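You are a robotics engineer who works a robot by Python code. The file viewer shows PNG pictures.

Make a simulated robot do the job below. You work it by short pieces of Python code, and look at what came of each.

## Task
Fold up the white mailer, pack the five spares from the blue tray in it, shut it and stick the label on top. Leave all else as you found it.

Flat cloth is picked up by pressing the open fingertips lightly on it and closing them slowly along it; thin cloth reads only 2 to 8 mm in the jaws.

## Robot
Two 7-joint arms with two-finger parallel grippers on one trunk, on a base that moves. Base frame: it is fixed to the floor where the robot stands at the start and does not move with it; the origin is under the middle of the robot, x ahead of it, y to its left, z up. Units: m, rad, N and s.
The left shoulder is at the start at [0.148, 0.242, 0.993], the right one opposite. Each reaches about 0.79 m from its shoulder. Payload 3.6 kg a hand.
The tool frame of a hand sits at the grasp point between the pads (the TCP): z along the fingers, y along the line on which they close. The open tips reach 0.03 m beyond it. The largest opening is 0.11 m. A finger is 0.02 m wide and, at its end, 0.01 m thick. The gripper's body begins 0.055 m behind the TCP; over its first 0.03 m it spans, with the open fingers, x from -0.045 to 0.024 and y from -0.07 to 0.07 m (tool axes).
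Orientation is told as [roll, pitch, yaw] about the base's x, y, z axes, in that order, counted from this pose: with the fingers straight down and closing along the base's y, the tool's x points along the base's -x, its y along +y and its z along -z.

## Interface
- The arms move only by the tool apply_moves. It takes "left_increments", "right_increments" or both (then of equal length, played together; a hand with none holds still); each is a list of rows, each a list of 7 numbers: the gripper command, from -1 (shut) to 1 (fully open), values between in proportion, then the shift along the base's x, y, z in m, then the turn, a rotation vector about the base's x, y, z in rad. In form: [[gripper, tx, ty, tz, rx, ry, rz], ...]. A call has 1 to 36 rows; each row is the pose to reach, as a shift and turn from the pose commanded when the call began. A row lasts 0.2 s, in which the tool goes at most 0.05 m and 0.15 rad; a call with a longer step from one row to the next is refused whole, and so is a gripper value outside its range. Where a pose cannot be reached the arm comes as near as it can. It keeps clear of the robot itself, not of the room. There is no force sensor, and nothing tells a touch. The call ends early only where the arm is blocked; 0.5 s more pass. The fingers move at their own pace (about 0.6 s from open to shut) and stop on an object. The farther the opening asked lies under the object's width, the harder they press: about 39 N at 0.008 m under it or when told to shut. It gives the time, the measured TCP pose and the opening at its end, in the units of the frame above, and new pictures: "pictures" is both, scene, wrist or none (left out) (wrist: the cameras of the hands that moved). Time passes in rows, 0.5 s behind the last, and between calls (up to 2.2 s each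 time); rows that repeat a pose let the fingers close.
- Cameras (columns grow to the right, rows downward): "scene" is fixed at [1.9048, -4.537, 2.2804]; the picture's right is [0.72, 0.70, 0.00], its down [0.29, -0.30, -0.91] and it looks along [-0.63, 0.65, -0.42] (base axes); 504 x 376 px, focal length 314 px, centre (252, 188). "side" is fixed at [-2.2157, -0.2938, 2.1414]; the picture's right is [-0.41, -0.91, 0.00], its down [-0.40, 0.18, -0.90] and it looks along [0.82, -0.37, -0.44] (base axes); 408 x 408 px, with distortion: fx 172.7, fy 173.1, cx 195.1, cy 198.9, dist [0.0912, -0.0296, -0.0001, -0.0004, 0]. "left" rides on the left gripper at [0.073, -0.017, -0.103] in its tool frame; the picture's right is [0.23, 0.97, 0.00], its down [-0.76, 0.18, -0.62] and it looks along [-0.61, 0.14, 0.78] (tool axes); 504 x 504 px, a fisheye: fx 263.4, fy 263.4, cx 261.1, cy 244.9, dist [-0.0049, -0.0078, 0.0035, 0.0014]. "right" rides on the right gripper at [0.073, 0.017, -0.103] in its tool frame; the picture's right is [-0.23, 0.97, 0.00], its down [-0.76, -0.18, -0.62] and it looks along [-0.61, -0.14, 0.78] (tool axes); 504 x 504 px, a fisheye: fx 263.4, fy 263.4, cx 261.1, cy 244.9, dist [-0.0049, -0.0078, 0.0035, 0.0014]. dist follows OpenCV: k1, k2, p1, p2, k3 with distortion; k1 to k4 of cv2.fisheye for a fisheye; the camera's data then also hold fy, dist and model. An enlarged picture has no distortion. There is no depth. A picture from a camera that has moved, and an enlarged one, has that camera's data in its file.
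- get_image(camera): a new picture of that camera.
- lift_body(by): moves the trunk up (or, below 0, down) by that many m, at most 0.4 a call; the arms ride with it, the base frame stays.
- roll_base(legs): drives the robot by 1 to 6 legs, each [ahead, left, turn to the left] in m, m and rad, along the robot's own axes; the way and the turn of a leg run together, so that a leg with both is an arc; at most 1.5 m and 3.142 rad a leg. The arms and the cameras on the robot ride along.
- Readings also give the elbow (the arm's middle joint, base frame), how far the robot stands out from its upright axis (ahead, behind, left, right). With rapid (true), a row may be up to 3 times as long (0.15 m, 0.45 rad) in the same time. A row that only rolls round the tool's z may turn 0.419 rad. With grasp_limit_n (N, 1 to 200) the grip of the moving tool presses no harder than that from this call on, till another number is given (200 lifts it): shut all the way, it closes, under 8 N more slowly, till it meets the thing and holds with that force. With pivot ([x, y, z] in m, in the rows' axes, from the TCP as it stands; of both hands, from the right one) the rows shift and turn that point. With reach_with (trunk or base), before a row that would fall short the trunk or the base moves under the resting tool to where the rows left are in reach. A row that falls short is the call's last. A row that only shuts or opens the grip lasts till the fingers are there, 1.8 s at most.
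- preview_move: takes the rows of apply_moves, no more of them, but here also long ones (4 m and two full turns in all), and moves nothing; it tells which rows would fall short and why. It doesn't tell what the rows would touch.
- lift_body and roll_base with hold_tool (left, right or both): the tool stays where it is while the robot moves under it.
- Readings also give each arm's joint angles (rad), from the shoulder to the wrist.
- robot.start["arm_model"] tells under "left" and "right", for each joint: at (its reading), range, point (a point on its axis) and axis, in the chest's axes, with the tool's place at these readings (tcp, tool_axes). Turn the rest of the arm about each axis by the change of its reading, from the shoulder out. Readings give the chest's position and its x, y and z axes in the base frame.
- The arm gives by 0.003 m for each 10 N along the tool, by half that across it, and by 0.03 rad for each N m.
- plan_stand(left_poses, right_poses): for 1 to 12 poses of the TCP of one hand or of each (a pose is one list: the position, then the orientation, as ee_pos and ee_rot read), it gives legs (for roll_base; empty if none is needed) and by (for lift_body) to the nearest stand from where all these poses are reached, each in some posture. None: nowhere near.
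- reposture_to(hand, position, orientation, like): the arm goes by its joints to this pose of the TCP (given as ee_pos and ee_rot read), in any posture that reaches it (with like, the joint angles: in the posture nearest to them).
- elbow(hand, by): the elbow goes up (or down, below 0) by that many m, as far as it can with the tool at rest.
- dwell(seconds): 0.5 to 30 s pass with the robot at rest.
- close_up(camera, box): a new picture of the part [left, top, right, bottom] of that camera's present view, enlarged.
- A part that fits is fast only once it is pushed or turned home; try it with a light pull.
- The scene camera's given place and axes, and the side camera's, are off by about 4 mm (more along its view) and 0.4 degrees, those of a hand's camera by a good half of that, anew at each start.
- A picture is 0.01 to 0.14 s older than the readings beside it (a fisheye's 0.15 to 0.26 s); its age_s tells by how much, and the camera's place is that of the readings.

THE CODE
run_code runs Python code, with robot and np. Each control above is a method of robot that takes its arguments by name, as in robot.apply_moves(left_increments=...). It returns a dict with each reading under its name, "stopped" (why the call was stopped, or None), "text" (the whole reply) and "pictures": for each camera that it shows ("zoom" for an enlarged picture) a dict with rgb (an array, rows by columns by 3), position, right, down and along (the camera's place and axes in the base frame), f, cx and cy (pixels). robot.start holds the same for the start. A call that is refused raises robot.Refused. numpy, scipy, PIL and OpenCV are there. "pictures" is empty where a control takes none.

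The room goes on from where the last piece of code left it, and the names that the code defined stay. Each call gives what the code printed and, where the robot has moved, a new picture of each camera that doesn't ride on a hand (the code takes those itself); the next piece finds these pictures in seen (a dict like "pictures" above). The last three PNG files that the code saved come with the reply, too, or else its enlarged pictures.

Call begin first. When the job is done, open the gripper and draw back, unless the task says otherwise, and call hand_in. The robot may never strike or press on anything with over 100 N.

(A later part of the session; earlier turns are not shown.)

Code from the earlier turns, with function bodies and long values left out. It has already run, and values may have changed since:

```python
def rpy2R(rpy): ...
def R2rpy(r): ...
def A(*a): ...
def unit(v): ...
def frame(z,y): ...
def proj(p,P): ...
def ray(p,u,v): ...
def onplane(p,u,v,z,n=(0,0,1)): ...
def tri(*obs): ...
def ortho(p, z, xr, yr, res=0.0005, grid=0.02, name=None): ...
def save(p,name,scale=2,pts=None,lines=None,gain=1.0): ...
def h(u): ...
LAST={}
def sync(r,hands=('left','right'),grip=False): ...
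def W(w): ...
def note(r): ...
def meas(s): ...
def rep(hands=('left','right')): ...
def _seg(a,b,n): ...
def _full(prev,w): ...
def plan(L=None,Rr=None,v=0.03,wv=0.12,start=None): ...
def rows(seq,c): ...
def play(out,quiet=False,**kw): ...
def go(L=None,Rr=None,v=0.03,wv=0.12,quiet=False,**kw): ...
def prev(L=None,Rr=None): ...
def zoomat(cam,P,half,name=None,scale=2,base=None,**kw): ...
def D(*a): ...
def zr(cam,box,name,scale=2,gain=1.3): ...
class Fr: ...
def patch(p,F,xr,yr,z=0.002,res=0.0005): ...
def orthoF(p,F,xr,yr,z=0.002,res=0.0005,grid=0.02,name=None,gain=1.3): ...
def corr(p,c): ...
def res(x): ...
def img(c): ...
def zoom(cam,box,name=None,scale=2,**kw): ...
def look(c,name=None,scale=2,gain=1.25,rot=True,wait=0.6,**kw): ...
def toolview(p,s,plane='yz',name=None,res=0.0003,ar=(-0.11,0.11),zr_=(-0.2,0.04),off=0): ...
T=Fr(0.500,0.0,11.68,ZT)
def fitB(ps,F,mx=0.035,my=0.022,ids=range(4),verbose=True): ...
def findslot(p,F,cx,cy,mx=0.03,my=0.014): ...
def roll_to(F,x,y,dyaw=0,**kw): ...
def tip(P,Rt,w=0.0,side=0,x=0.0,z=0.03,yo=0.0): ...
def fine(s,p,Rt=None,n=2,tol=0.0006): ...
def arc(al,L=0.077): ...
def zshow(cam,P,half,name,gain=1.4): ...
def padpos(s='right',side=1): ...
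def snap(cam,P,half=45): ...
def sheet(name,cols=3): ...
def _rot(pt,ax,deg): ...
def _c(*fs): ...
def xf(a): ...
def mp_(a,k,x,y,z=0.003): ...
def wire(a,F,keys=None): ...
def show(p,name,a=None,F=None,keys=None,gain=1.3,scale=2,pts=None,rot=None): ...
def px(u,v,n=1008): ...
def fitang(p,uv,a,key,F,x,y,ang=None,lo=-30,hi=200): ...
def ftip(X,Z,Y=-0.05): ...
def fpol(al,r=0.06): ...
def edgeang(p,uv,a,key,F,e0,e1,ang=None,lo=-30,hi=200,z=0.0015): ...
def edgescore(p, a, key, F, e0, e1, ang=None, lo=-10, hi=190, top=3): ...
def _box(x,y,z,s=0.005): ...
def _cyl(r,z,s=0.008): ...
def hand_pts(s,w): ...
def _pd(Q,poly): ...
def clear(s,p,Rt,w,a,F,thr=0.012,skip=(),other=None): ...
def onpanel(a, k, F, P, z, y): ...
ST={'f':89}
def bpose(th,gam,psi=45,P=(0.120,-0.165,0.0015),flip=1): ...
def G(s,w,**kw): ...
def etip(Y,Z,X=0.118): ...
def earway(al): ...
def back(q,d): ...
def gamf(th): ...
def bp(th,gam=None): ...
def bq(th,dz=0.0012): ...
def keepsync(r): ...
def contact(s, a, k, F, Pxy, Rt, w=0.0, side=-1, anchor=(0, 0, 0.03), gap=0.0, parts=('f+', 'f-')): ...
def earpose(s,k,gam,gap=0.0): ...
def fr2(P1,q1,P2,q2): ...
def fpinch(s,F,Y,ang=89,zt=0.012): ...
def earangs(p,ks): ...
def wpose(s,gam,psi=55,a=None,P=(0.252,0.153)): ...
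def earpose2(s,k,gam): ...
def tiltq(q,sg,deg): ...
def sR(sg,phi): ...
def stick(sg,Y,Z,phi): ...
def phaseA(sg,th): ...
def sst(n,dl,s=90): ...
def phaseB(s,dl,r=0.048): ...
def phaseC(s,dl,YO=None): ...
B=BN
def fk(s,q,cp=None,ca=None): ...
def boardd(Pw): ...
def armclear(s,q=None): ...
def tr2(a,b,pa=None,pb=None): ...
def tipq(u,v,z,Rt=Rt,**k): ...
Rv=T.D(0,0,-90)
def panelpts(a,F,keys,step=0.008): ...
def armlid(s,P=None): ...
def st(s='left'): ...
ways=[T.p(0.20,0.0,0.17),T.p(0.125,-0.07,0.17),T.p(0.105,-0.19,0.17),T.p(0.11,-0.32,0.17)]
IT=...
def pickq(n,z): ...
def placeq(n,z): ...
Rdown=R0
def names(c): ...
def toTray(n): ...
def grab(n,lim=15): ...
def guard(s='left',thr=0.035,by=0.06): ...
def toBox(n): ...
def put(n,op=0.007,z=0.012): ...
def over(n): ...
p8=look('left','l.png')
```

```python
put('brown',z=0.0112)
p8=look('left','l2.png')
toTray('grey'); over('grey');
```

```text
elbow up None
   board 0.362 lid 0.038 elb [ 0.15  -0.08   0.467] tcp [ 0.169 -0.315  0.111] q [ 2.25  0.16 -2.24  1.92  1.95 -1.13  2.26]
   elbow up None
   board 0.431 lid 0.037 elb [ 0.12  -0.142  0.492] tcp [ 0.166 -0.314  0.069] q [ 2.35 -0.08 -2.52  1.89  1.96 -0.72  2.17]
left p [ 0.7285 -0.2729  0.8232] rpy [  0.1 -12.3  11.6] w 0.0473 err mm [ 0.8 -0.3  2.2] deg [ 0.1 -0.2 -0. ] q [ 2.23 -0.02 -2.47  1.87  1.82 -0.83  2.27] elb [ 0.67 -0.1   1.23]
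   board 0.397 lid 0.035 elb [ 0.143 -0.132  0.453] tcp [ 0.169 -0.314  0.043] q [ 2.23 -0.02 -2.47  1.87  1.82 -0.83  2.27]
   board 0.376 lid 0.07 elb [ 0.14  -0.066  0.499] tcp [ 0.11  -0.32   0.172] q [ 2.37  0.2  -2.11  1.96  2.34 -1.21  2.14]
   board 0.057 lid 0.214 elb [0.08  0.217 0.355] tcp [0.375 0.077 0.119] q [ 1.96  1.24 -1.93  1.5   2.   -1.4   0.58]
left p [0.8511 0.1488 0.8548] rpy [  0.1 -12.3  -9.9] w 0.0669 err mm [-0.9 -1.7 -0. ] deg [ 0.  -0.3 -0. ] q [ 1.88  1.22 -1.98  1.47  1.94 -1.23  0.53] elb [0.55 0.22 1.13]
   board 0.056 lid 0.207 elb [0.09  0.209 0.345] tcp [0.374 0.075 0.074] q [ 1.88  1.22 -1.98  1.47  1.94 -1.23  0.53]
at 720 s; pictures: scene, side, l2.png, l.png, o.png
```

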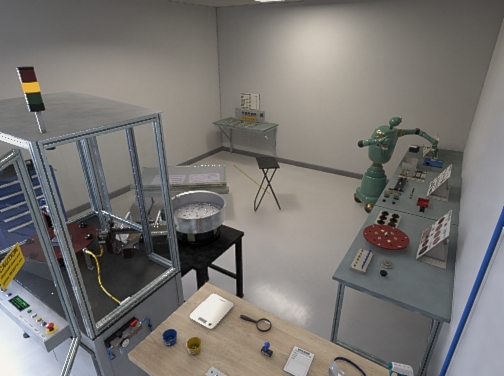

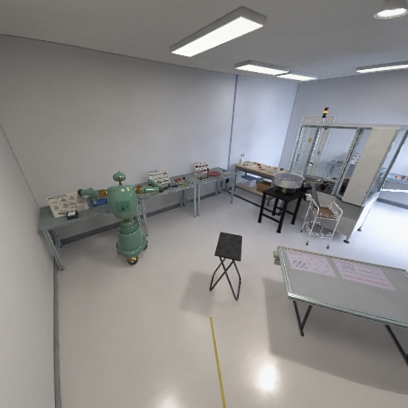

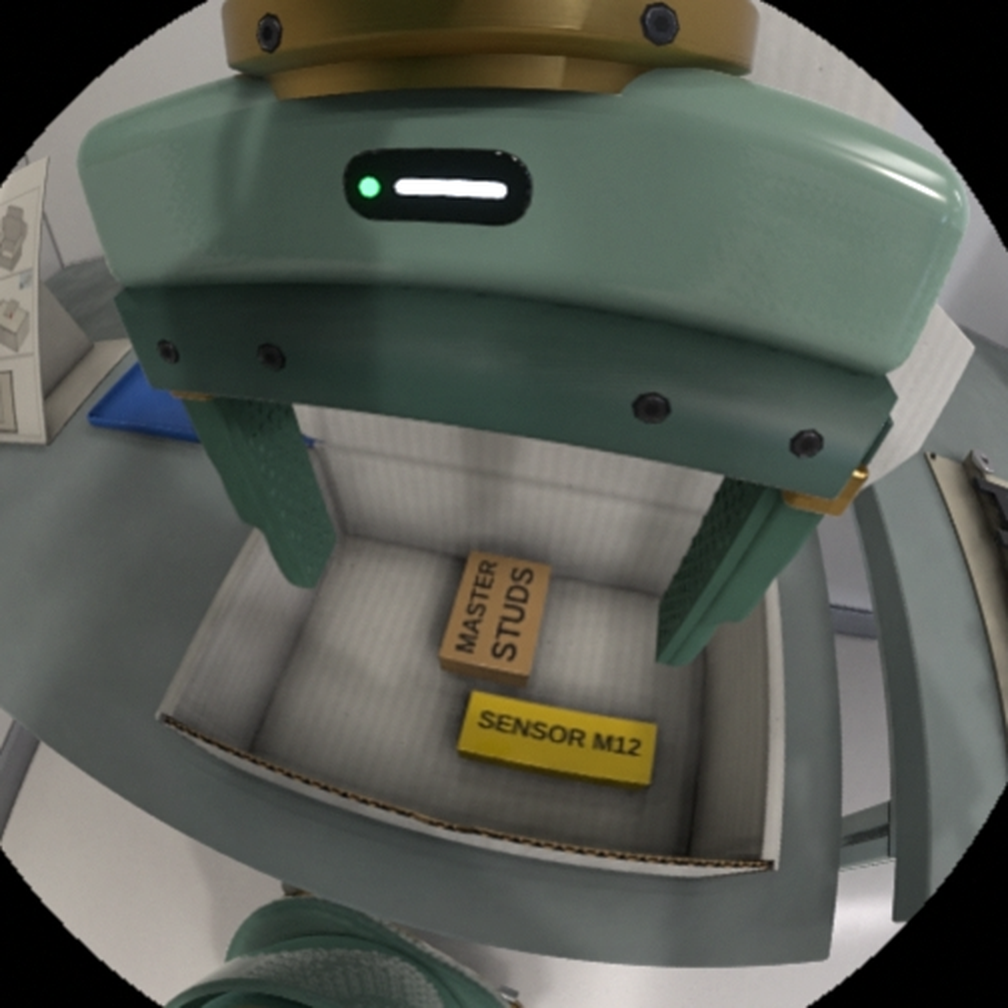

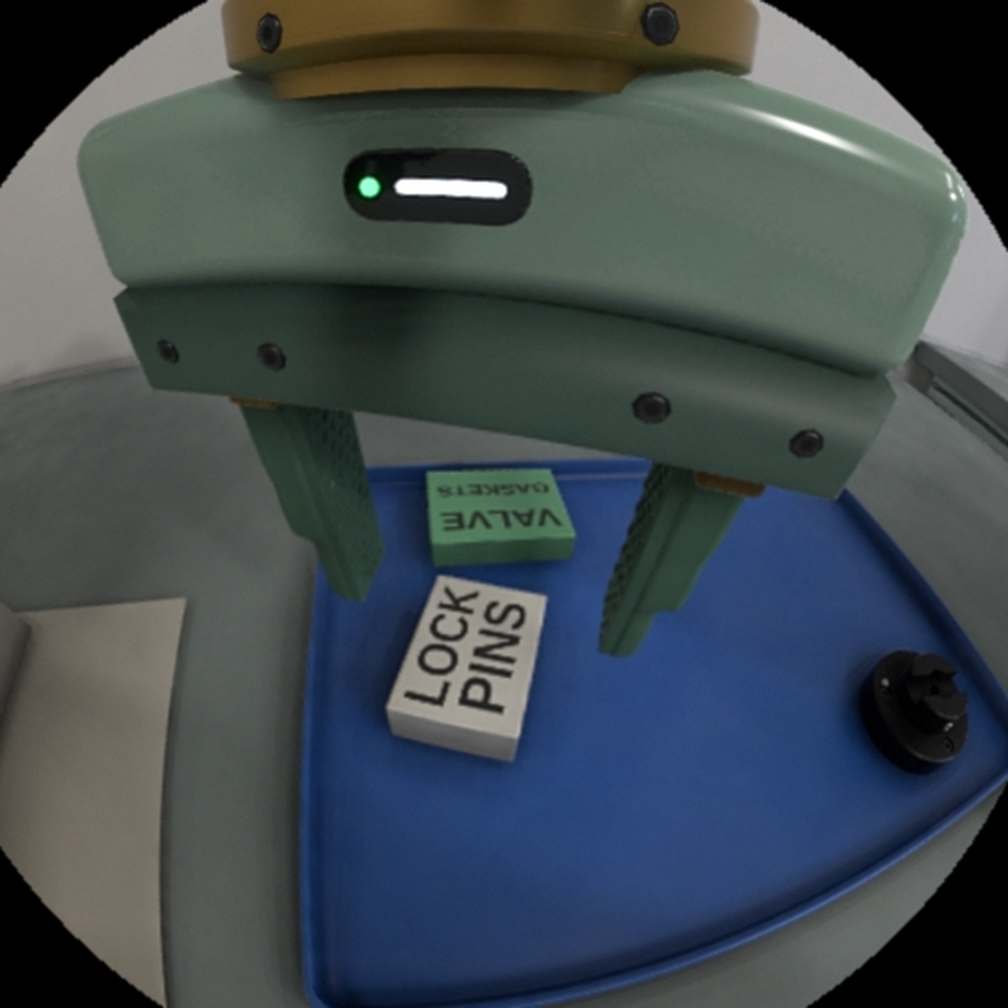

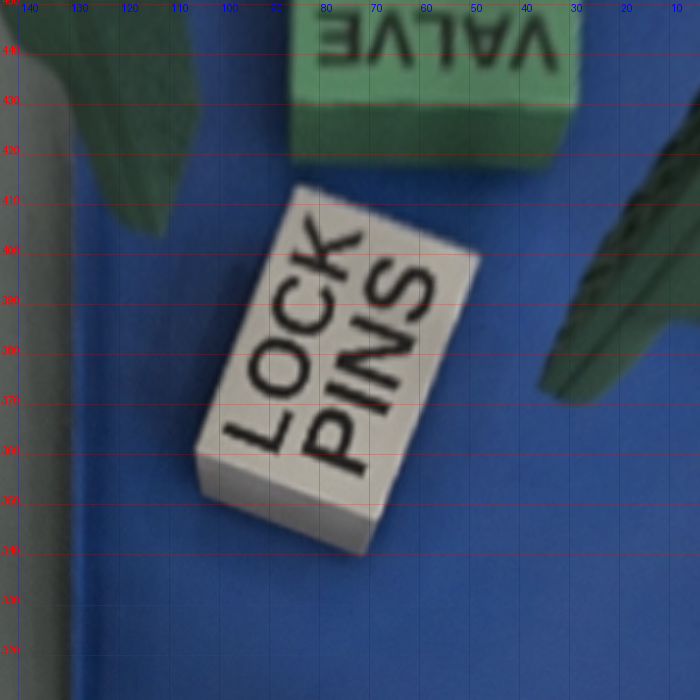

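```python
def guard(s='left',thr=0.022,by=0.05):
    if armlid(s)<thr or armclear(s)<thr:
        r=robot.elbow(hand=s,by=by); note(r)
        print('   elbow up', r['stopped'])
    st(s)
IT['grey'].update(u=0.3806,v=0.076,X=0.042,Y=0.068)
grab('grey')
assert LAST['left_width']>0.035
toBox('grey'); put('grey',z=0.0115)
p8=look('left','l2.png')
IT['green'].update(u=0.457,v=0.054)
toTray('green'); over('green');
```

```text
left p [0.8529 0.1515 0.8216] rpy [  0.1 -12.3  -9.7] w 0.0669 err mm [ 1.7 -1.   1.3] deg [ 0.  -0.3  0.1] q [ 1.8   1.19 -1.98  1.43  1.9  -1.13  0.49] elb [0.55 0.22 1.12]
left p [0.8527 0.1512 0.8213] rpy [ -0.2 -12.   -9.8] w 0.0391 err mm [ 1.5 -1.3  1. ] deg [-0.2 -0.  -0. ] q [ 1.79  1.19 -1.98  1.43  1.91 -1.14  0.49] elb [0.55 0.22 1.12]
left p [0.8518 0.1515 0.9314] rpy [ -0.1 -12.   -9.8] w 0.0391 err mm [ 0.6 -1.   1.6] deg [-0.1 -0.   0. ] q [ 2.    1.26 -1.88  1.51  2.05 -1.51  0.62] elb [0.53 0.23 1.14]
   board 0.064 lid 0.219 elb [0.08  0.216 0.361] tcp [0.375 0.077 0.151] q [ 2.    1.26 -1.88  1.51  2.05 -1.51  0.62]
   board 0.265 lid 0.075 elb [0.15  0.081 0.447] tcp [ 0.106 -0.191  0.17 ] q [ 2.24  0.7  -2.    2.34  2.17 -1.48  2.27]
   board 0.301 lid 0.087 elb [ 0.163 -0.004  0.459] tcp [ 0.122 -0.255  0.154] q [ 2.22  0.43 -2.02  2.24  1.96 -1.46  2.5 ]
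   board 0.283 lid 0.037 elb [0.168 0.015 0.447] tcp [ 0.171 -0.253  0.154] q [ 2.18  0.49 -2.02  2.1   1.97 -1.47  2.31]
   board 0.268 lid 0.036 elb [0.178 0.004 0.419] tcp [ 0.171 -0.253  0.11 ] q [ 2.08  0.47 -2.07  2.09  1.83 -1.42  2.35]
   board 0.256 lid 0.03 elb [0.183 0.002 0.389] tcp [ 0.17  -0.254  0.07 ] q [ 1.98  0.45 -2.1   2.06  1.7  -1.38  2.37]
left p [ 0.7185 -0.212   0.8228] rpy [ -0.1 -12.   11.7] w 0.0391 err mm [0.3 0.2 1.5] deg [-0.1  0.  -0. ] q [ 1.92  0.44 -2.13  2.03  1.62 -1.35  2.38] elb [0.68 0.04 1.15]
   board 0.25 lid 0.029 elb [0.186 0.001 0.37 ] tcp [ 0.171 -0.252  0.042] q [ 1.92  0.44 -2.13  2.03  1.62 -1.35  2.38]
   board 0.327 lid 0.071 elb [ 0.164 -0.054  0.451] tcp [ 0.111 -0.323  0.171] q [ 2.16  0.27 -1.92  1.95  2.26 -1.46  2.31]
   board 0.081 lid 0.227 elb [0.141 0.143 0.353] tcp [0.451 0.054 0.116] q [ 1.88  0.94 -1.91  1.07  2.07 -1.4   0.8 ]
left p [0.9326 0.1456 0.8551] rpy [  0.1 -12.    9.7] w 0.086 err mm [2.1 1.2 0.3] deg [0.1 0.  0. ] q [ 1.83  0.92 -1.97  1.05  2.05 -1.27  0.75] elb [0.61 0.17 1.12]
   board 0.075 lid 0.213 elb [0.145 0.14  0.337] tcp [0.453 0.055 0.075] q [ 1.83  0.92 -1.97  1.05  2.05 -1.27  0.75]
at 748 s; pictures: scene, side, l2.png, l.png, o.png
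```

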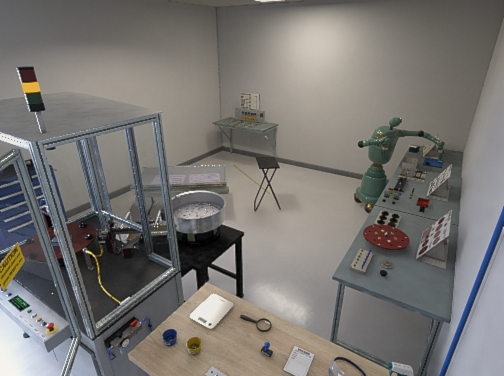

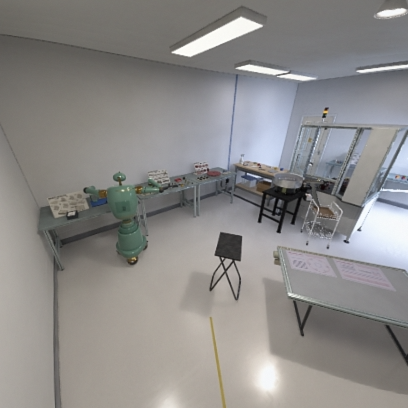

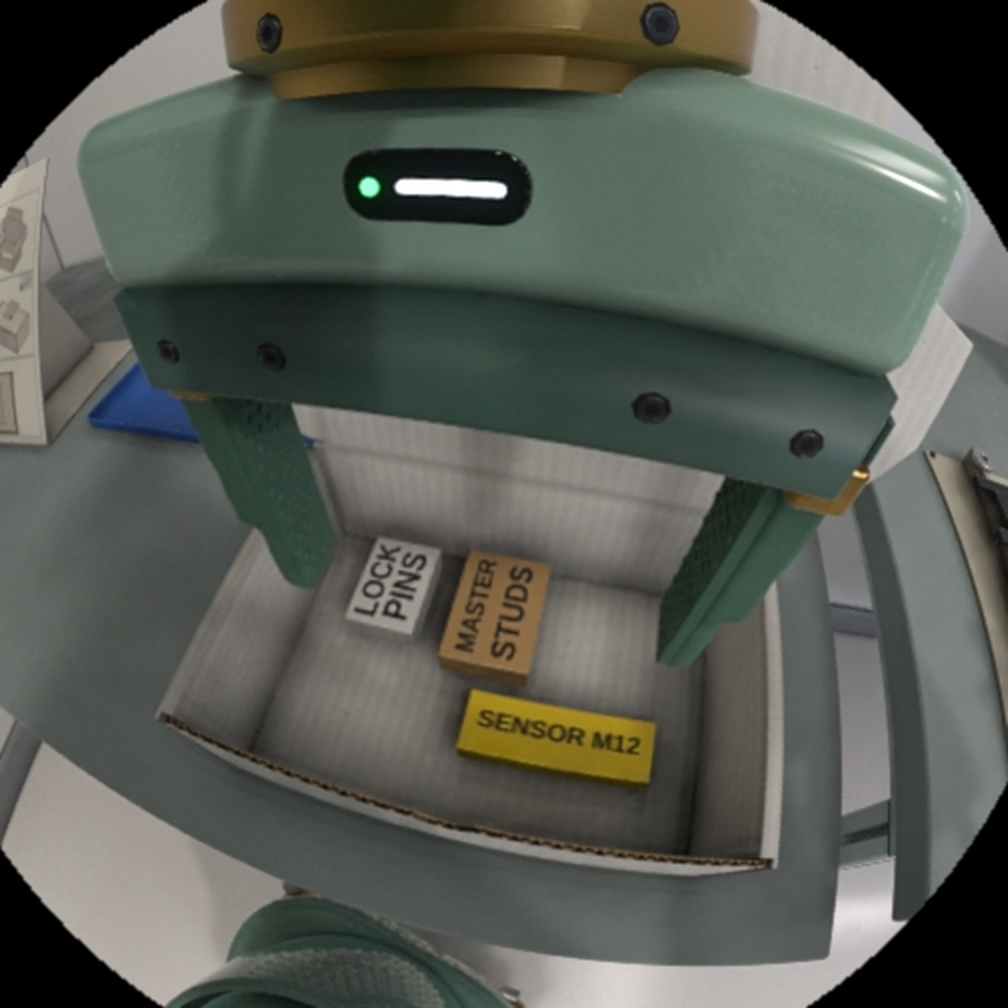

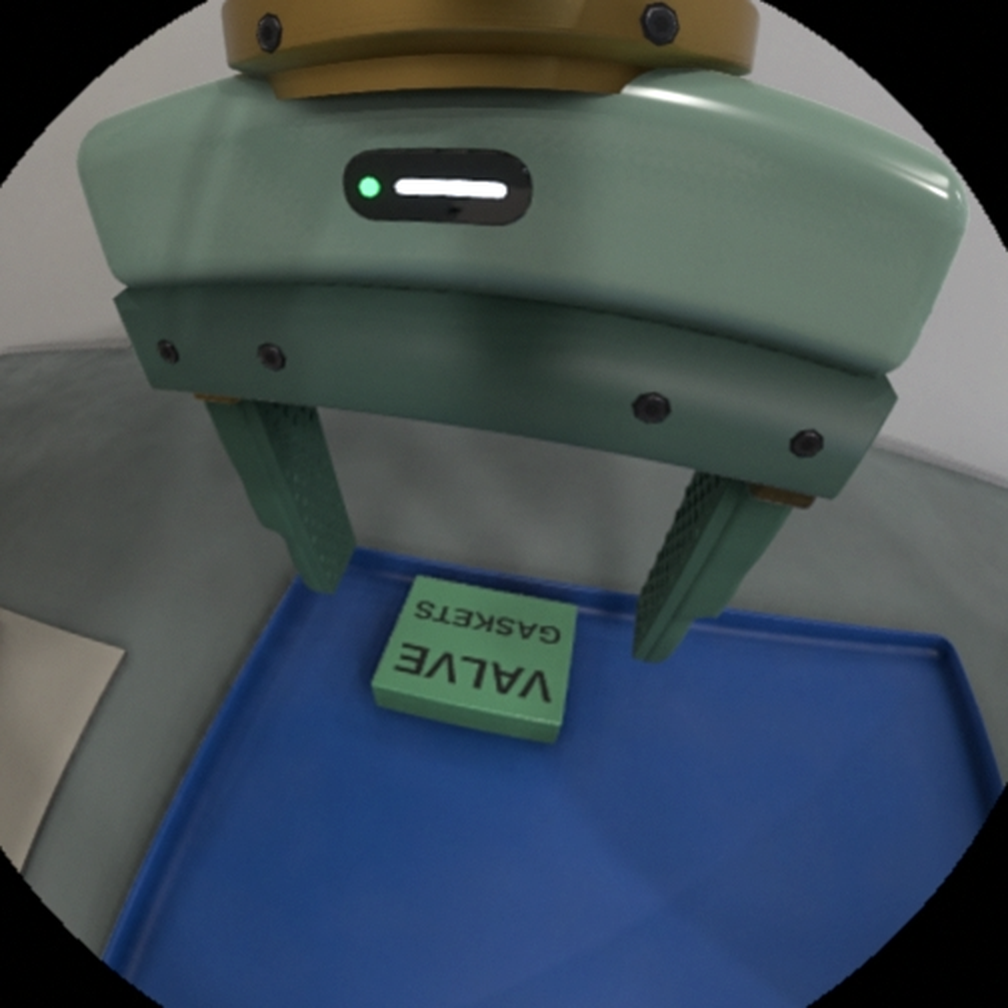

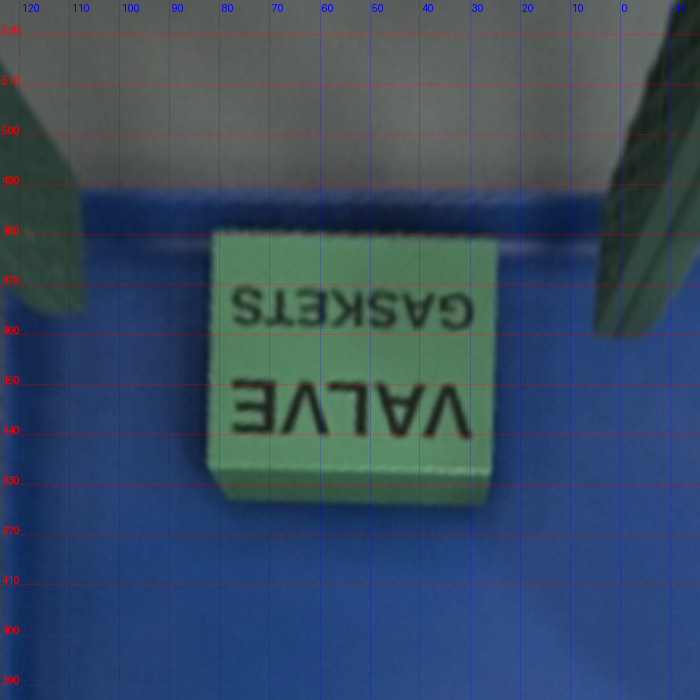

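```python
IT['green'].update(u=0.458,v=0.0535,X=0.042,Y=-0.063,yaw=-1.5)
grab('green')
assert LAST['left_width']>0.05
toBox('green'); put('green',z=0.012,op=0.006)
p8=look('left','l2.png')
IT['nest'].update(yaw=-60)
q=pickq('nest',0.0105); print(clear('left',q['p'],q['R'],0.08,ST,B,thr=0.04))
toTray('nest')
go(L=[dict(p=T.p(0.335,-0.02,0.14),R=T.D(0,0,-60))],quiet=True,wv=0.14)
over('nest');
```

```text
left p [0.9316 0.1434 0.8212] rpy [  0.1 -11.9  10.1] w 0.086 err mm [ 0.1 -0.6  0.9] deg [ 0.   0.1 -0.1] q [ 1.75  0.9  -1.96  1.    2.03 -1.2   0.72] elb [0.62 0.15 1.1 ]
left p [0.9329 0.1456 0.8205] rpy [ -0.1 -12.   10.1] w 0.0592 err mm [1.4 1.6 0.2] deg [-0.  -0.  -0.1] q [ 1.74  0.9  -1.95  0.99  2.03 -1.2   0.72] elb [0.62 0.16 1.1 ]
left p [0.9334 0.1433 0.929 ] rpy [ -0.1 -12.   10.1] w 0.0592 err mm [ 1.9 -0.7 -0.8] deg [-0.1  0.  -0.1] q [ 1.99  0.95 -1.96  1.09  2.12 -1.47  0.84] elb [0.61 0.17 1.15]
   board 0.093 lid 0.238 elb [0.14  0.146 0.369] tcp [0.453 0.053 0.149] q [ 1.99  0.95 -1.96  1.09  2.12 -1.47  0.84]
   board 0.264 lid 0.076 elb [0.15  0.081 0.446] tcp [ 0.105 -0.192  0.171] q [ 2.25  0.7  -1.99  2.34  2.18 -1.49  2.29]
   board 0.385 lid 0.084 elb [ 0.147 -0.126  0.449] tcp [ 0.12  -0.384  0.152] q [ 2.16  0.04 -1.95  1.81  2.1  -1.46  2.44]
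   board 0.366 lid 0.037 elb [ 0.158 -0.112  0.435] tcp [ 0.17  -0.385  0.154] q [ 2.12  0.09 -1.96  1.67  2.11 -1.48  2.28]
   board 0.359 lid 0.031 elb [ 0.163 -0.122  0.407] tcp [ 0.171 -0.384  0.11 ] q [ 2.03  0.07 -2.    1.66  1.99 -1.42  2.29]
   elbow up None
   board 0.402 lid 0.034 elb [ 0.143 -0.151  0.428] tcp [ 0.171 -0.385  0.07 ] q [ 2.12 -0.07 -2.26  1.62  2.01 -1.1   2.2 ]
left p [ 0.7439 -0.3409  0.8216] rpy [  0.1 -12.   11.7] w 0.0592 err mm [-0.9 -0.4 -0.2] deg [0.  0.  0.1] q [ 2.02 -0.06 -2.24  1.6   1.92 -1.12  2.24] elb [ 0.68 -0.12  1.18]
   board 0.388 lid 0.023 elb [ 0.149 -0.152  0.399] tcp [ 0.17  -0.383  0.041] q [ 2.02 -0.06 -2.24  1.6   1.92 -1.12  2.24]
   board 0.362 lid 0.071 elb [ 0.145 -0.06   0.487] tcp [ 0.109 -0.319  0.173] q [ 2.31  0.22 -2.06  1.97  2.31 -1.27  2.18]
['f+-table 10', 'f--table 10']
   board 0.193 lid 0.067 elb [0.152 0.127 0.372] tcp [ 0.321 -0.1    0.123] q [ 1.97  0.88 -1.94  1.63  2.16 -1.61  0.46]
left p [ 0.8342 -0.0325  0.8558] rpy [  0.1   0.  -48.3] w 0.0812 err mm [-0.4 -1.1  0.3] deg [ 0.1 -0.1  0. ] q [ 1.87  0.87 -1.93  1.61  2.06 -1.51  0.43] elb [0.62 0.15 1.13]
   board 0.181 lid 0.055 elb [0.151 0.121 0.351] tcp [ 0.321 -0.099  0.075] q [ 1.87  0.87 -1.93  1.61  2.06 -1.51  0.43]
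at 780 s; pictures: scene, side, l2.png, l.png, o.png
```

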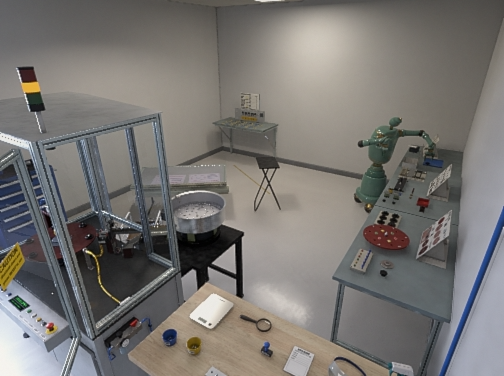

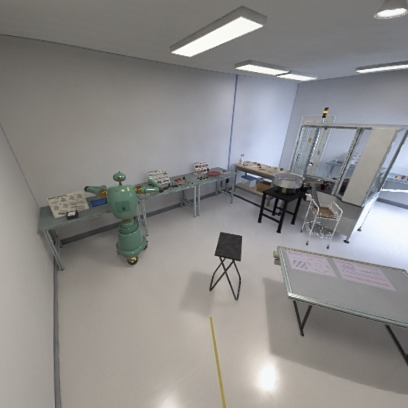

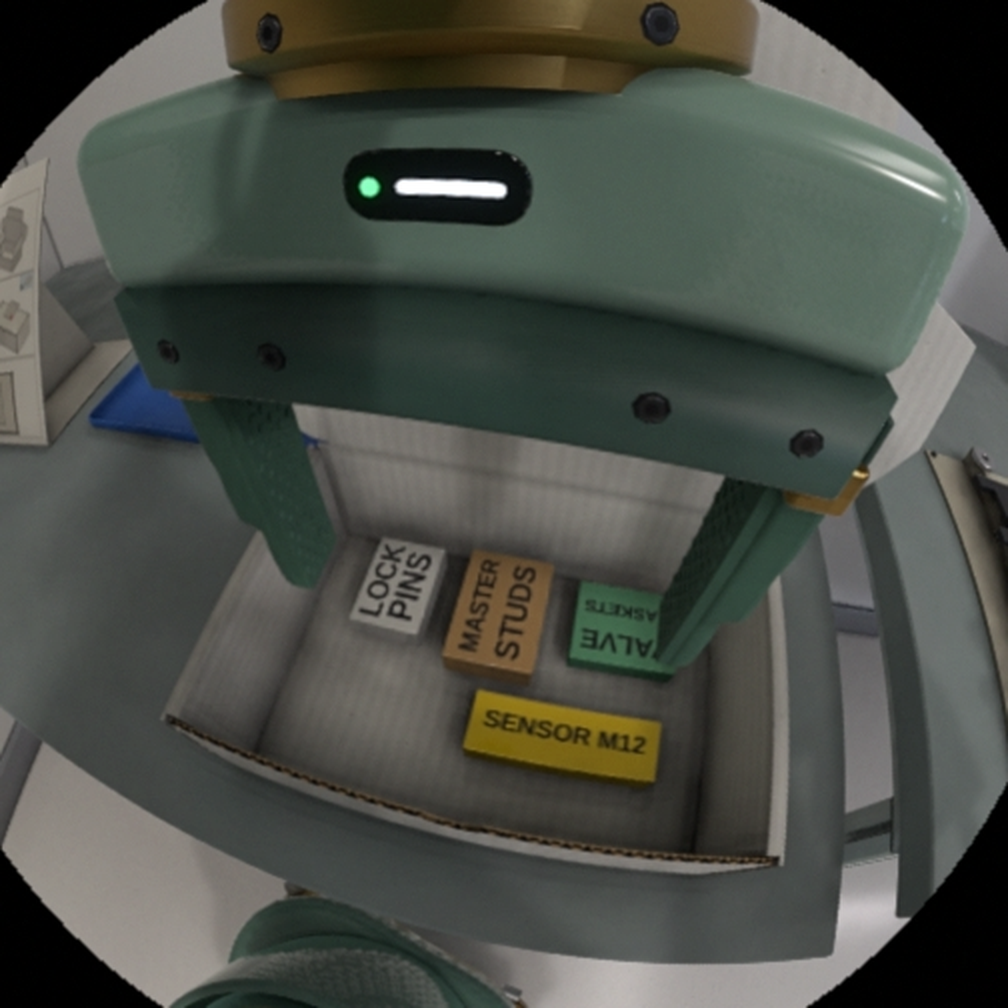

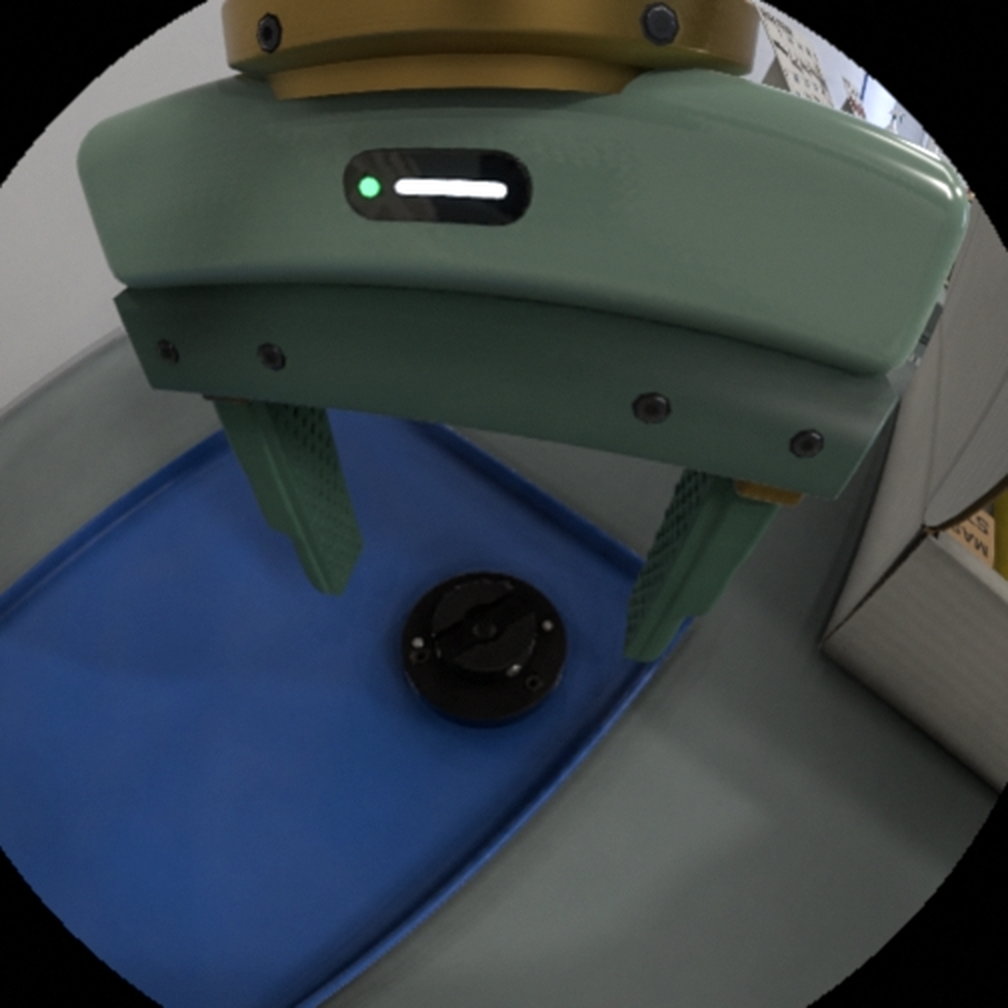

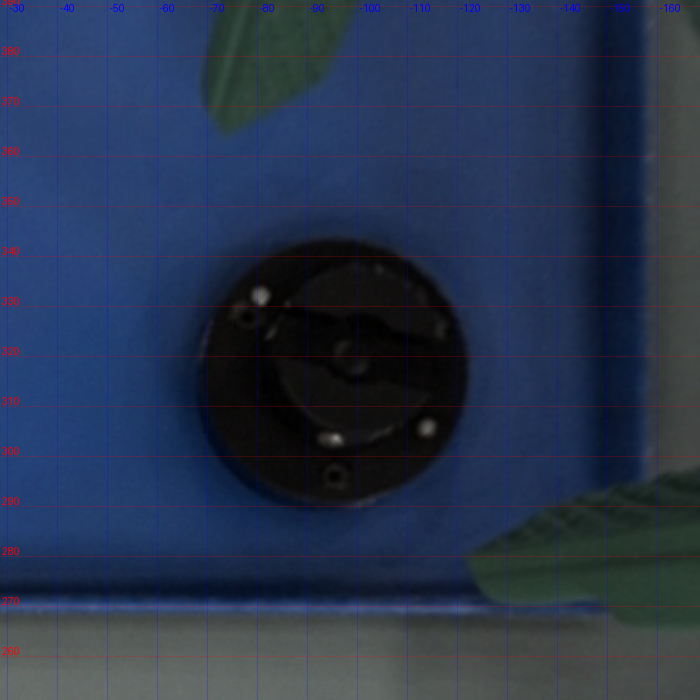

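```python
IT['nest'].update(u=0.320,v=-0.0982,yaw=-40,X=-0.020,Y=0.056)
q=pickq('nest',0.007); print(clear('left',q['p'],q['R'],0.07,ST,B,thr=0.04))
go(L=[dict(pickq('nest',0.04),w=0.07)],v=0.015,quiet=True)
go(L=[pickq('nest',0.007)],v=0.008); st()
go(L=[dict(g=-1,n=7)],grasp_limit_n=30); IT['nest']['wm']=LAST['left_width']
go(L=[pickq('nest',0.03)],v=0.008)
p8=look('left','l.png')
```

```text
['f+-table 7', 'f--table 7']
left p [ 0.8325 -0.0327  0.8169] rpy [  0.1   0.2 -28.6] w 0.0703 err mm [-0.8 -1.3 -0.6] deg [ 0.1  0.1 -0.3] q [ 1.8   0.84 -1.97  1.56  1.99 -1.41  0.73] elb [0.63 0.14 1.12]
   board 0.174 lid 0.055 elb [0.155 0.115 0.336] tcp [ 0.319 -0.099  0.036] q [ 1.8   0.84 -1.97  1.56  1.99 -1.41  0.73]
left p [ 0.8332 -0.0326  0.8169] rpy [ -0.1  -0.1 -28.5] w 0.0561 err mm [-0.1 -1.2 -0.6] deg [-0.1  0.  -0.2] q [ 1.82  0.84 -2.    1.57  1.99 -1.39  0.72] elb [0.63 0.14 1.12]
left p [ 0.8349 -0.033   0.8405] rpy [ -0.1   0.1 -28.5] w 0.0561 err mm [ 1.6 -1.6  0. ] deg [-0.1  0.1 -0.2] q [ 1.87  0.85 -1.99  1.59  2.04 -1.44  0.74] elb [0.63 0.15 1.13]
at 786 s; pictures: scene, side, l.png
```

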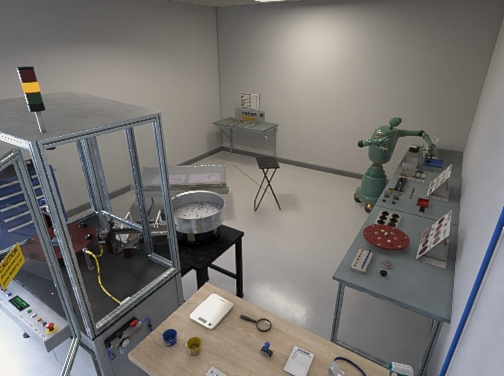

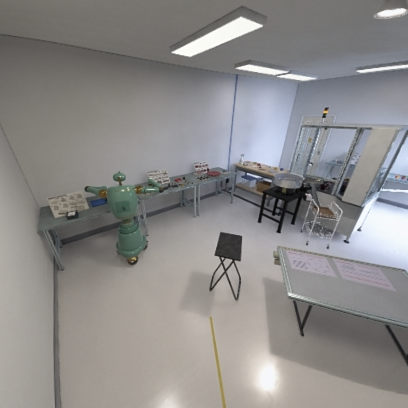

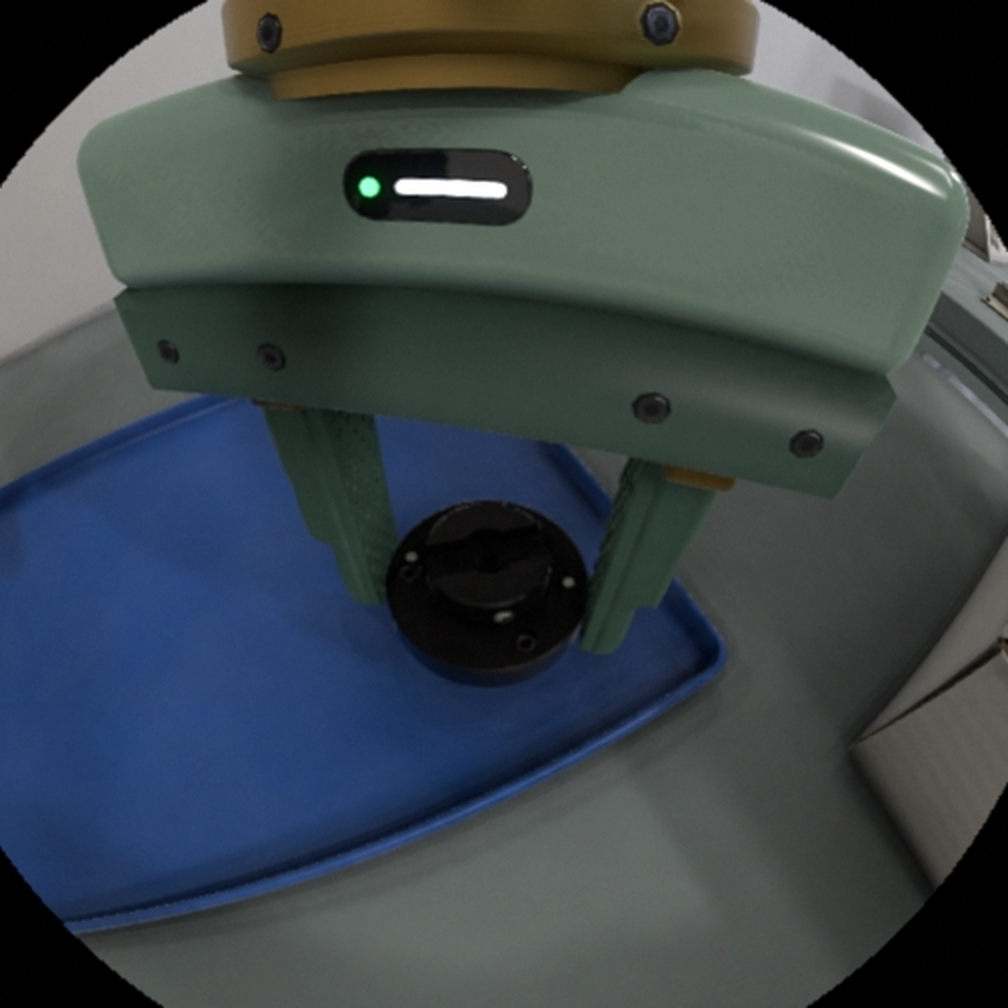

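```python
go(L=[dict(p=T.p(0.335,-0.03,0.14),R=T.D(0,0,-40))],quiet=True,v=0.025)
toBox('nest'); print(LAST['left_width']); put('nest',z=0.008,op=0.008)
p8=look('left','l.png')
orthoF(p8,B,(-0.10,0.10),(-0.14,0.14),z=0.022,res=0.0003,grid=0.02,name='o.png')
```

```text
board 0.266 lid 0.077 elb [0.152 0.083 0.451] tcp [ 0.104 -0.188  0.172] q [ 2.24  0.71 -2.    2.34  2.17 -1.49  2.27]
   board 0.286 lid 0.064 elb [0.168 0.003 0.44 ] tcp [ 0.113 -0.264  0.157] q [ 2.15  0.46 -1.96  2.12  2.16 -1.44  2.29]
   board 0.286 lid 0.064 elb [0.168 0.003 0.44 ] tcp [ 0.115 -0.263  0.157] q [ 2.15  0.46 -1.96  2.12  2.17 -1.44  2.29]
0.0561
   board 0.272 lid 0.046 elb [ 0.178 -0.005  0.417] tcp [ 0.115 -0.264  0.111] q [ 2.05  0.44 -2.02  2.11  2.02 -1.38  2.31]
   board 0.261 lid 0.035 elb [ 0.184 -0.01   0.388] tcp [ 0.116 -0.264  0.07 ] q [ 1.96  0.42 -2.06  2.07  1.89 -1.33  2.32]
left p [ 0.6657 -0.2351  0.8195] rpy [ 0.  -0.1 11.9] w 0.0561 err mm [-0.4  0.2  1. ] deg [ 0.  -0.1  0.2] q [ 1.88  0.4  -2.09  2.04  1.8  -1.3   2.33] elb [0.68 0.02 1.14]
   board 0.255 lid 0.034 elb [ 0.185 -0.017  0.363] tcp [ 0.115 -0.264  0.039] q [ 1.88  0.4  -2.09  2.04  1.8  -1.3   2.33]
   board 0.326 lid 0.069 elb [ 0.165 -0.053  0.45 ] tcp [ 0.11  -0.322  0.17 ] q [ 2.16  0.28 -1.92  1.96  2.26 -1.45  2.3 ]
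at 802 s; pictures: scene, side, l.png, o.png
```

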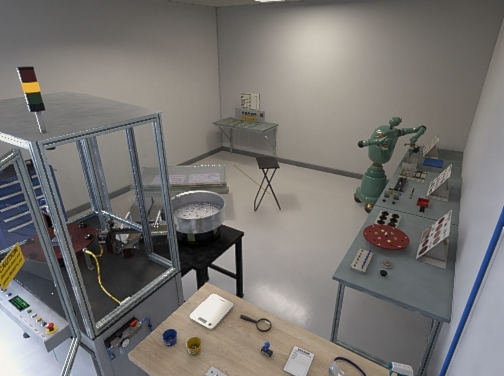

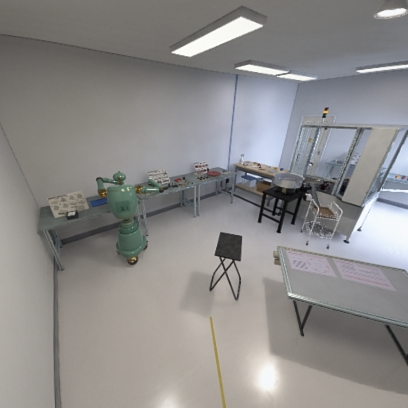

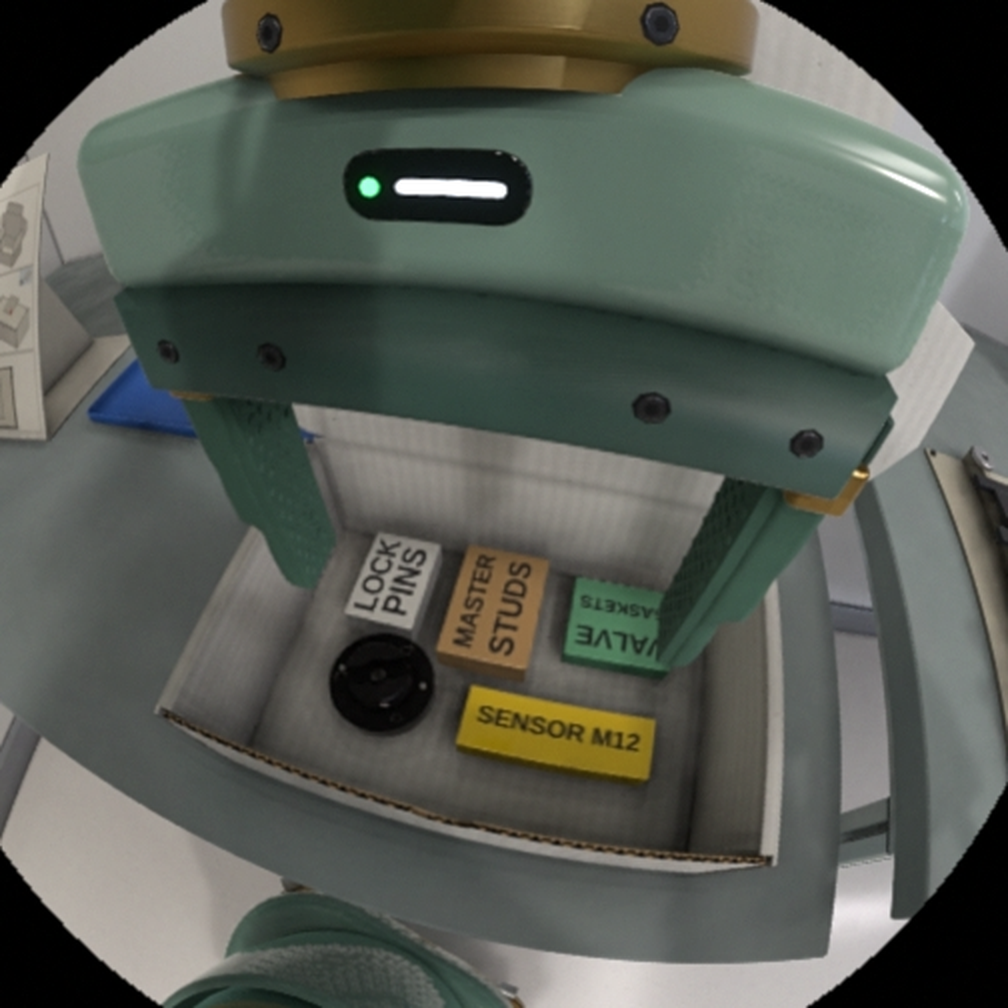

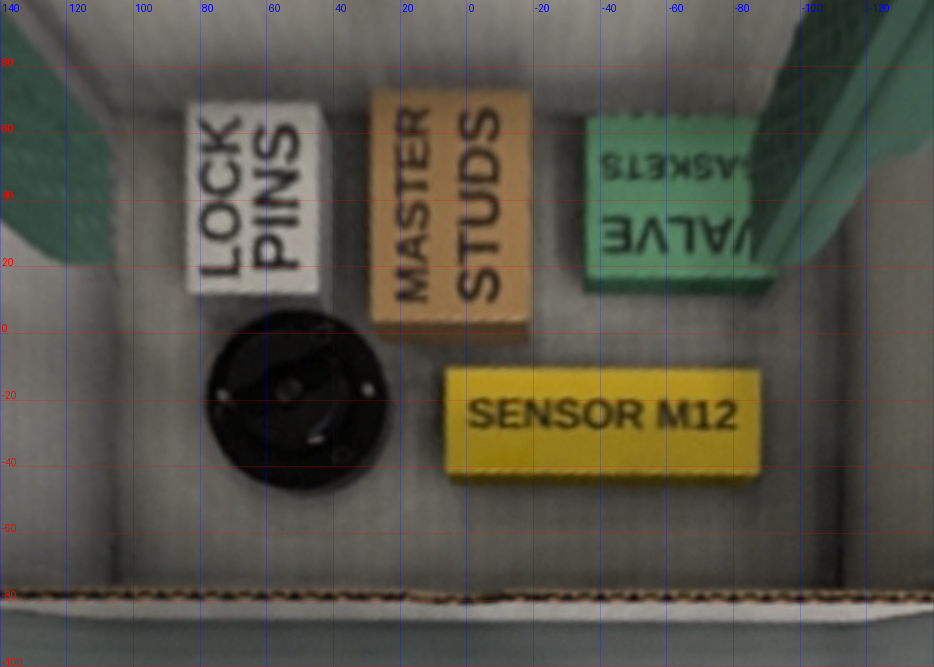

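```python
go(L=[dict(p=p,R=Rdown,w=0.026) for p in ways[2::-1]]+[dict(p=T.p(0.24,0.0,0.15),R=Rdown)],quiet=True,v=0.04)
r=roll_to(T,-0.232,-0.218,dyaw=-18); st()
go(L=[dict(p=T.p(0.30,-0.02,0.12),R=Rv)],quiet=True,wv=0.14); st()
go(L=[tipq(0.2717,-0.059,0.04,Rv)],v=0.02,grasp_limit_n=200); st()
p4=look('left','l.png')
orthoF(p4,T,(0.22,0.52),(-0.19,0.15),z=0.012,res=0.0004,grid=0.02,name='o.png')
```

```text
robot [-0.2306 -0.2155] -18.0 T [-0.2306 -0.2155] None chest [0.3909, -0.2667, 1.1303]
   board 0.154 lid 0.129 elb [0.12  0.231 0.383] tcp [0.299 0.002 0.151] q [ 2.24  1.28 -2.12  2.03  2.15 -1.7   1.54]
   board 0.152 lid 0.098 elb [0.14  0.215 0.363] tcp [ 0.299 -0.02   0.12 ] q [ 1.96  1.23 -1.92  2.01  2.05 -1.66  0.01]
left p [ 0.7782 -0.0022  0.8496] rpy [  0.    0.  -78.2] w 0.0263 err mm [ 0.2  0.6 -0.9] deg [0.  0.  0.1] q [ 1.83  1.13 -1.95  2.07  1.87 -1.51  0.14] elb [0.62 0.22 1.13]
   board 0.155 lid 0.044 elb [0.163 0.192 0.348] tcp [ 0.272 -0.058  0.069] q [ 1.83  1.13 -1.95  2.07  1.87 -1.51  0.14]
at 812 s; pictures: scene, side, l.png, o.png
```

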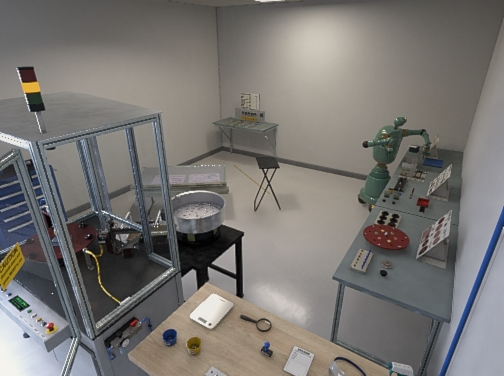

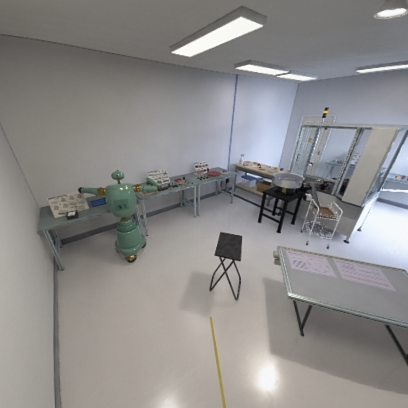

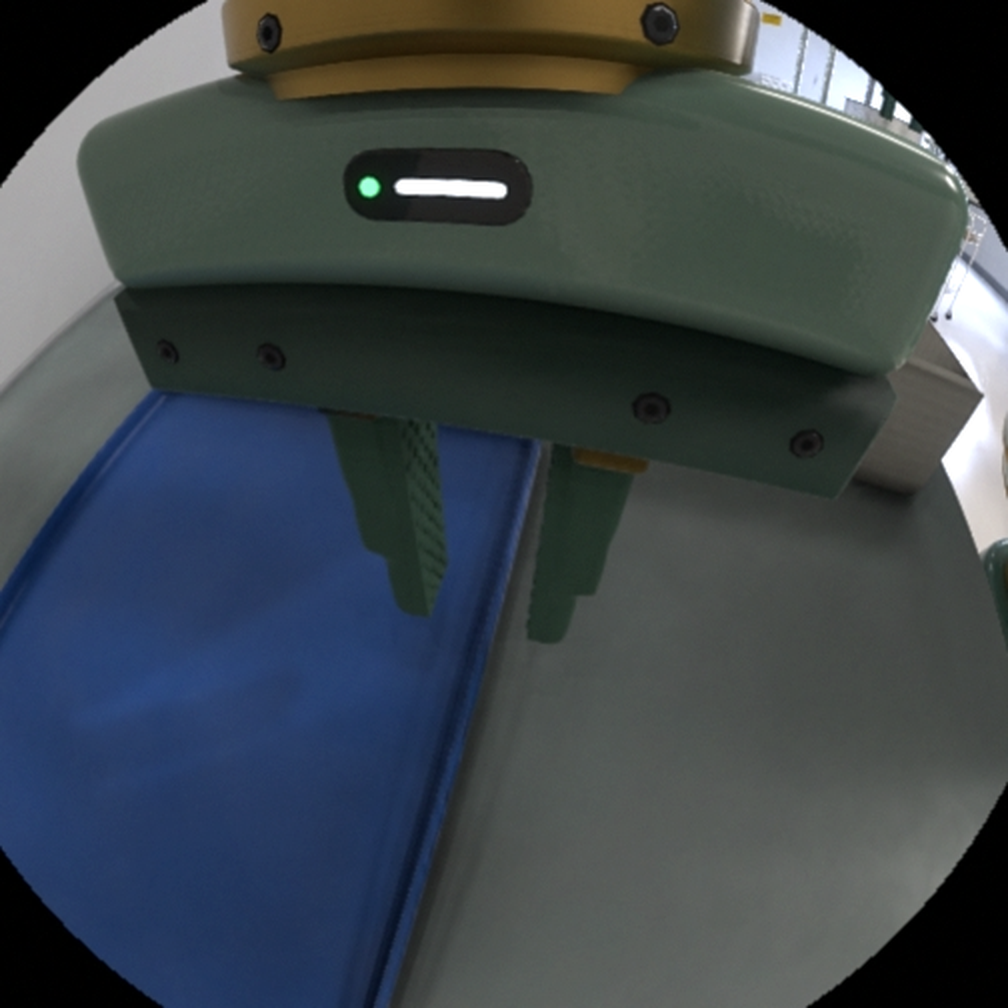

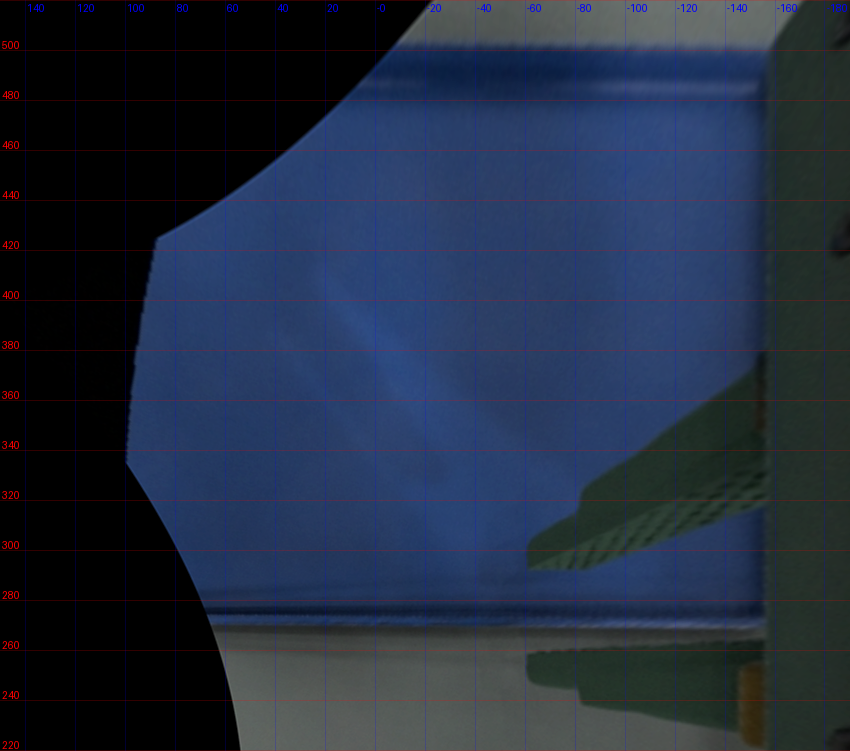

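```python
go(L=[tipq(0.2712,-0.059,0.0058,Rv)],v=0.007)
go(L=[dict(g=-1,n=5)])
go(L=[tipq(0.37,-0.059,0.0062,Rv)],v=0.012,quiet=True)
go(L=[tipq(0.460,-0.059,0.0062,Rv)],v=0.012); st()
go(L=[tipq(0.460,0.02,0.0062,Rv)],v=0.012,quiet=True); guard(thr=0.09)
go(L=[tipq(0.460,0.08,0.0062,Rv)],v=0.012); st()
go(L=[dict(w=0.026,n=4)],quiet=True)
go(L=[tipq(0.460,0.07,0.05,Rv)],v=0.015,quiet=True)
go(L=[dict(p=T.p(0.45,0.02,0.13),R=Rv)],quiet=True)
go(L=[dict(p=T.p(0.43,0.02,0.15),R=T.D(0,-10,0),w=0.11)],v=0.03,wv=0.14); st()
p3=look('left','l.png')
orthoF(p3,T,(0.42,0.72),(-0.06,0.28),z=0.012,res=0.0004,grid=0.02,name='o.png')
```

```text
left p [ 0.7772 -0.003   0.8166] rpy [  0.    0.  -78.2] w 0.0263 err mm [-0.3 -0.1  0.3] deg [-0.  -0.   0.1] q [ 1.74  1.11 -1.96  2.03  1.77 -1.43  0.12] elb [0.62 0.22 1.11]
left p [ 0.7772 -0.0026  0.8162] rpy [ -0.1   0.  -78.3] w 0.0024 err mm [-0.3  0.3 -0.1] deg [-0.   0.1 -0. ] q [ 1.74  1.11 -1.96  2.03  1.78 -1.43  0.12] elb [0.62 0.22 1.11]
left p [0.9633 0.0362 0.8167] rpy [ -0.2  -0.2 -78.2] w 0.0024 err mm [0.9 0.9 0. ] deg [-0.2  0.1  0.2] q [ 1.66  0.72 -1.81  1.06  2.09 -1.49 -0.49] elb [0.71 0.13 1.1 ]
   board 0.126 lid 0.164 elb [0.227 0.083 0.315] tcp [ 0.461 -0.058  0.036] q [ 1.66  0.72 -1.81  1.06  2.09 -1.49 -0.49]
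   elbow up None
   board 0.091 lid 0.212 elb [0.22  0.102 0.365] tcp [0.461 0.021 0.036] q [ 1.94  0.76 -2.42  1.08  2.42 -1.19 -0.83]
left p [0.9353 0.1722 0.8158] rpy [  0.3  -0.5 -78.4] w 0.0024 err mm [ 1.   0.7 -0.9] deg [-0.4 -0.4 -0.1] q [ 1.83  0.89 -2.22  1.    2.33 -1.29 -0.91] elb [0.67 0.18 1.12]
   board 0.044 lid 0.244 elb [0.204 0.14  0.344] tcp [0.461 0.081 0.035] q [ 1.83  0.89 -2.22  1.    2.33 -1.29 -0.91]
left p [0.9159 0.1072 0.9293] rpy [  0.  -10.2  11.8] w 0.1097 err mm [-1.1  0.6 -1.2] deg [ 0.  -0.2  0.1] q [ 2.17  1.08 -2.16  1.56  2.05 -1.43  1.17] elb [0.62 0.22 1.18]
   board 0.11 lid 0.203 elb [0.165 0.186 0.397] tcp [0.429 0.021 0.149] q [ 2.17  1.08 -2.16  1.56  2.05 -1.43  1.17]
at 832 s; pictures: scene, side, l.png, o.png
```

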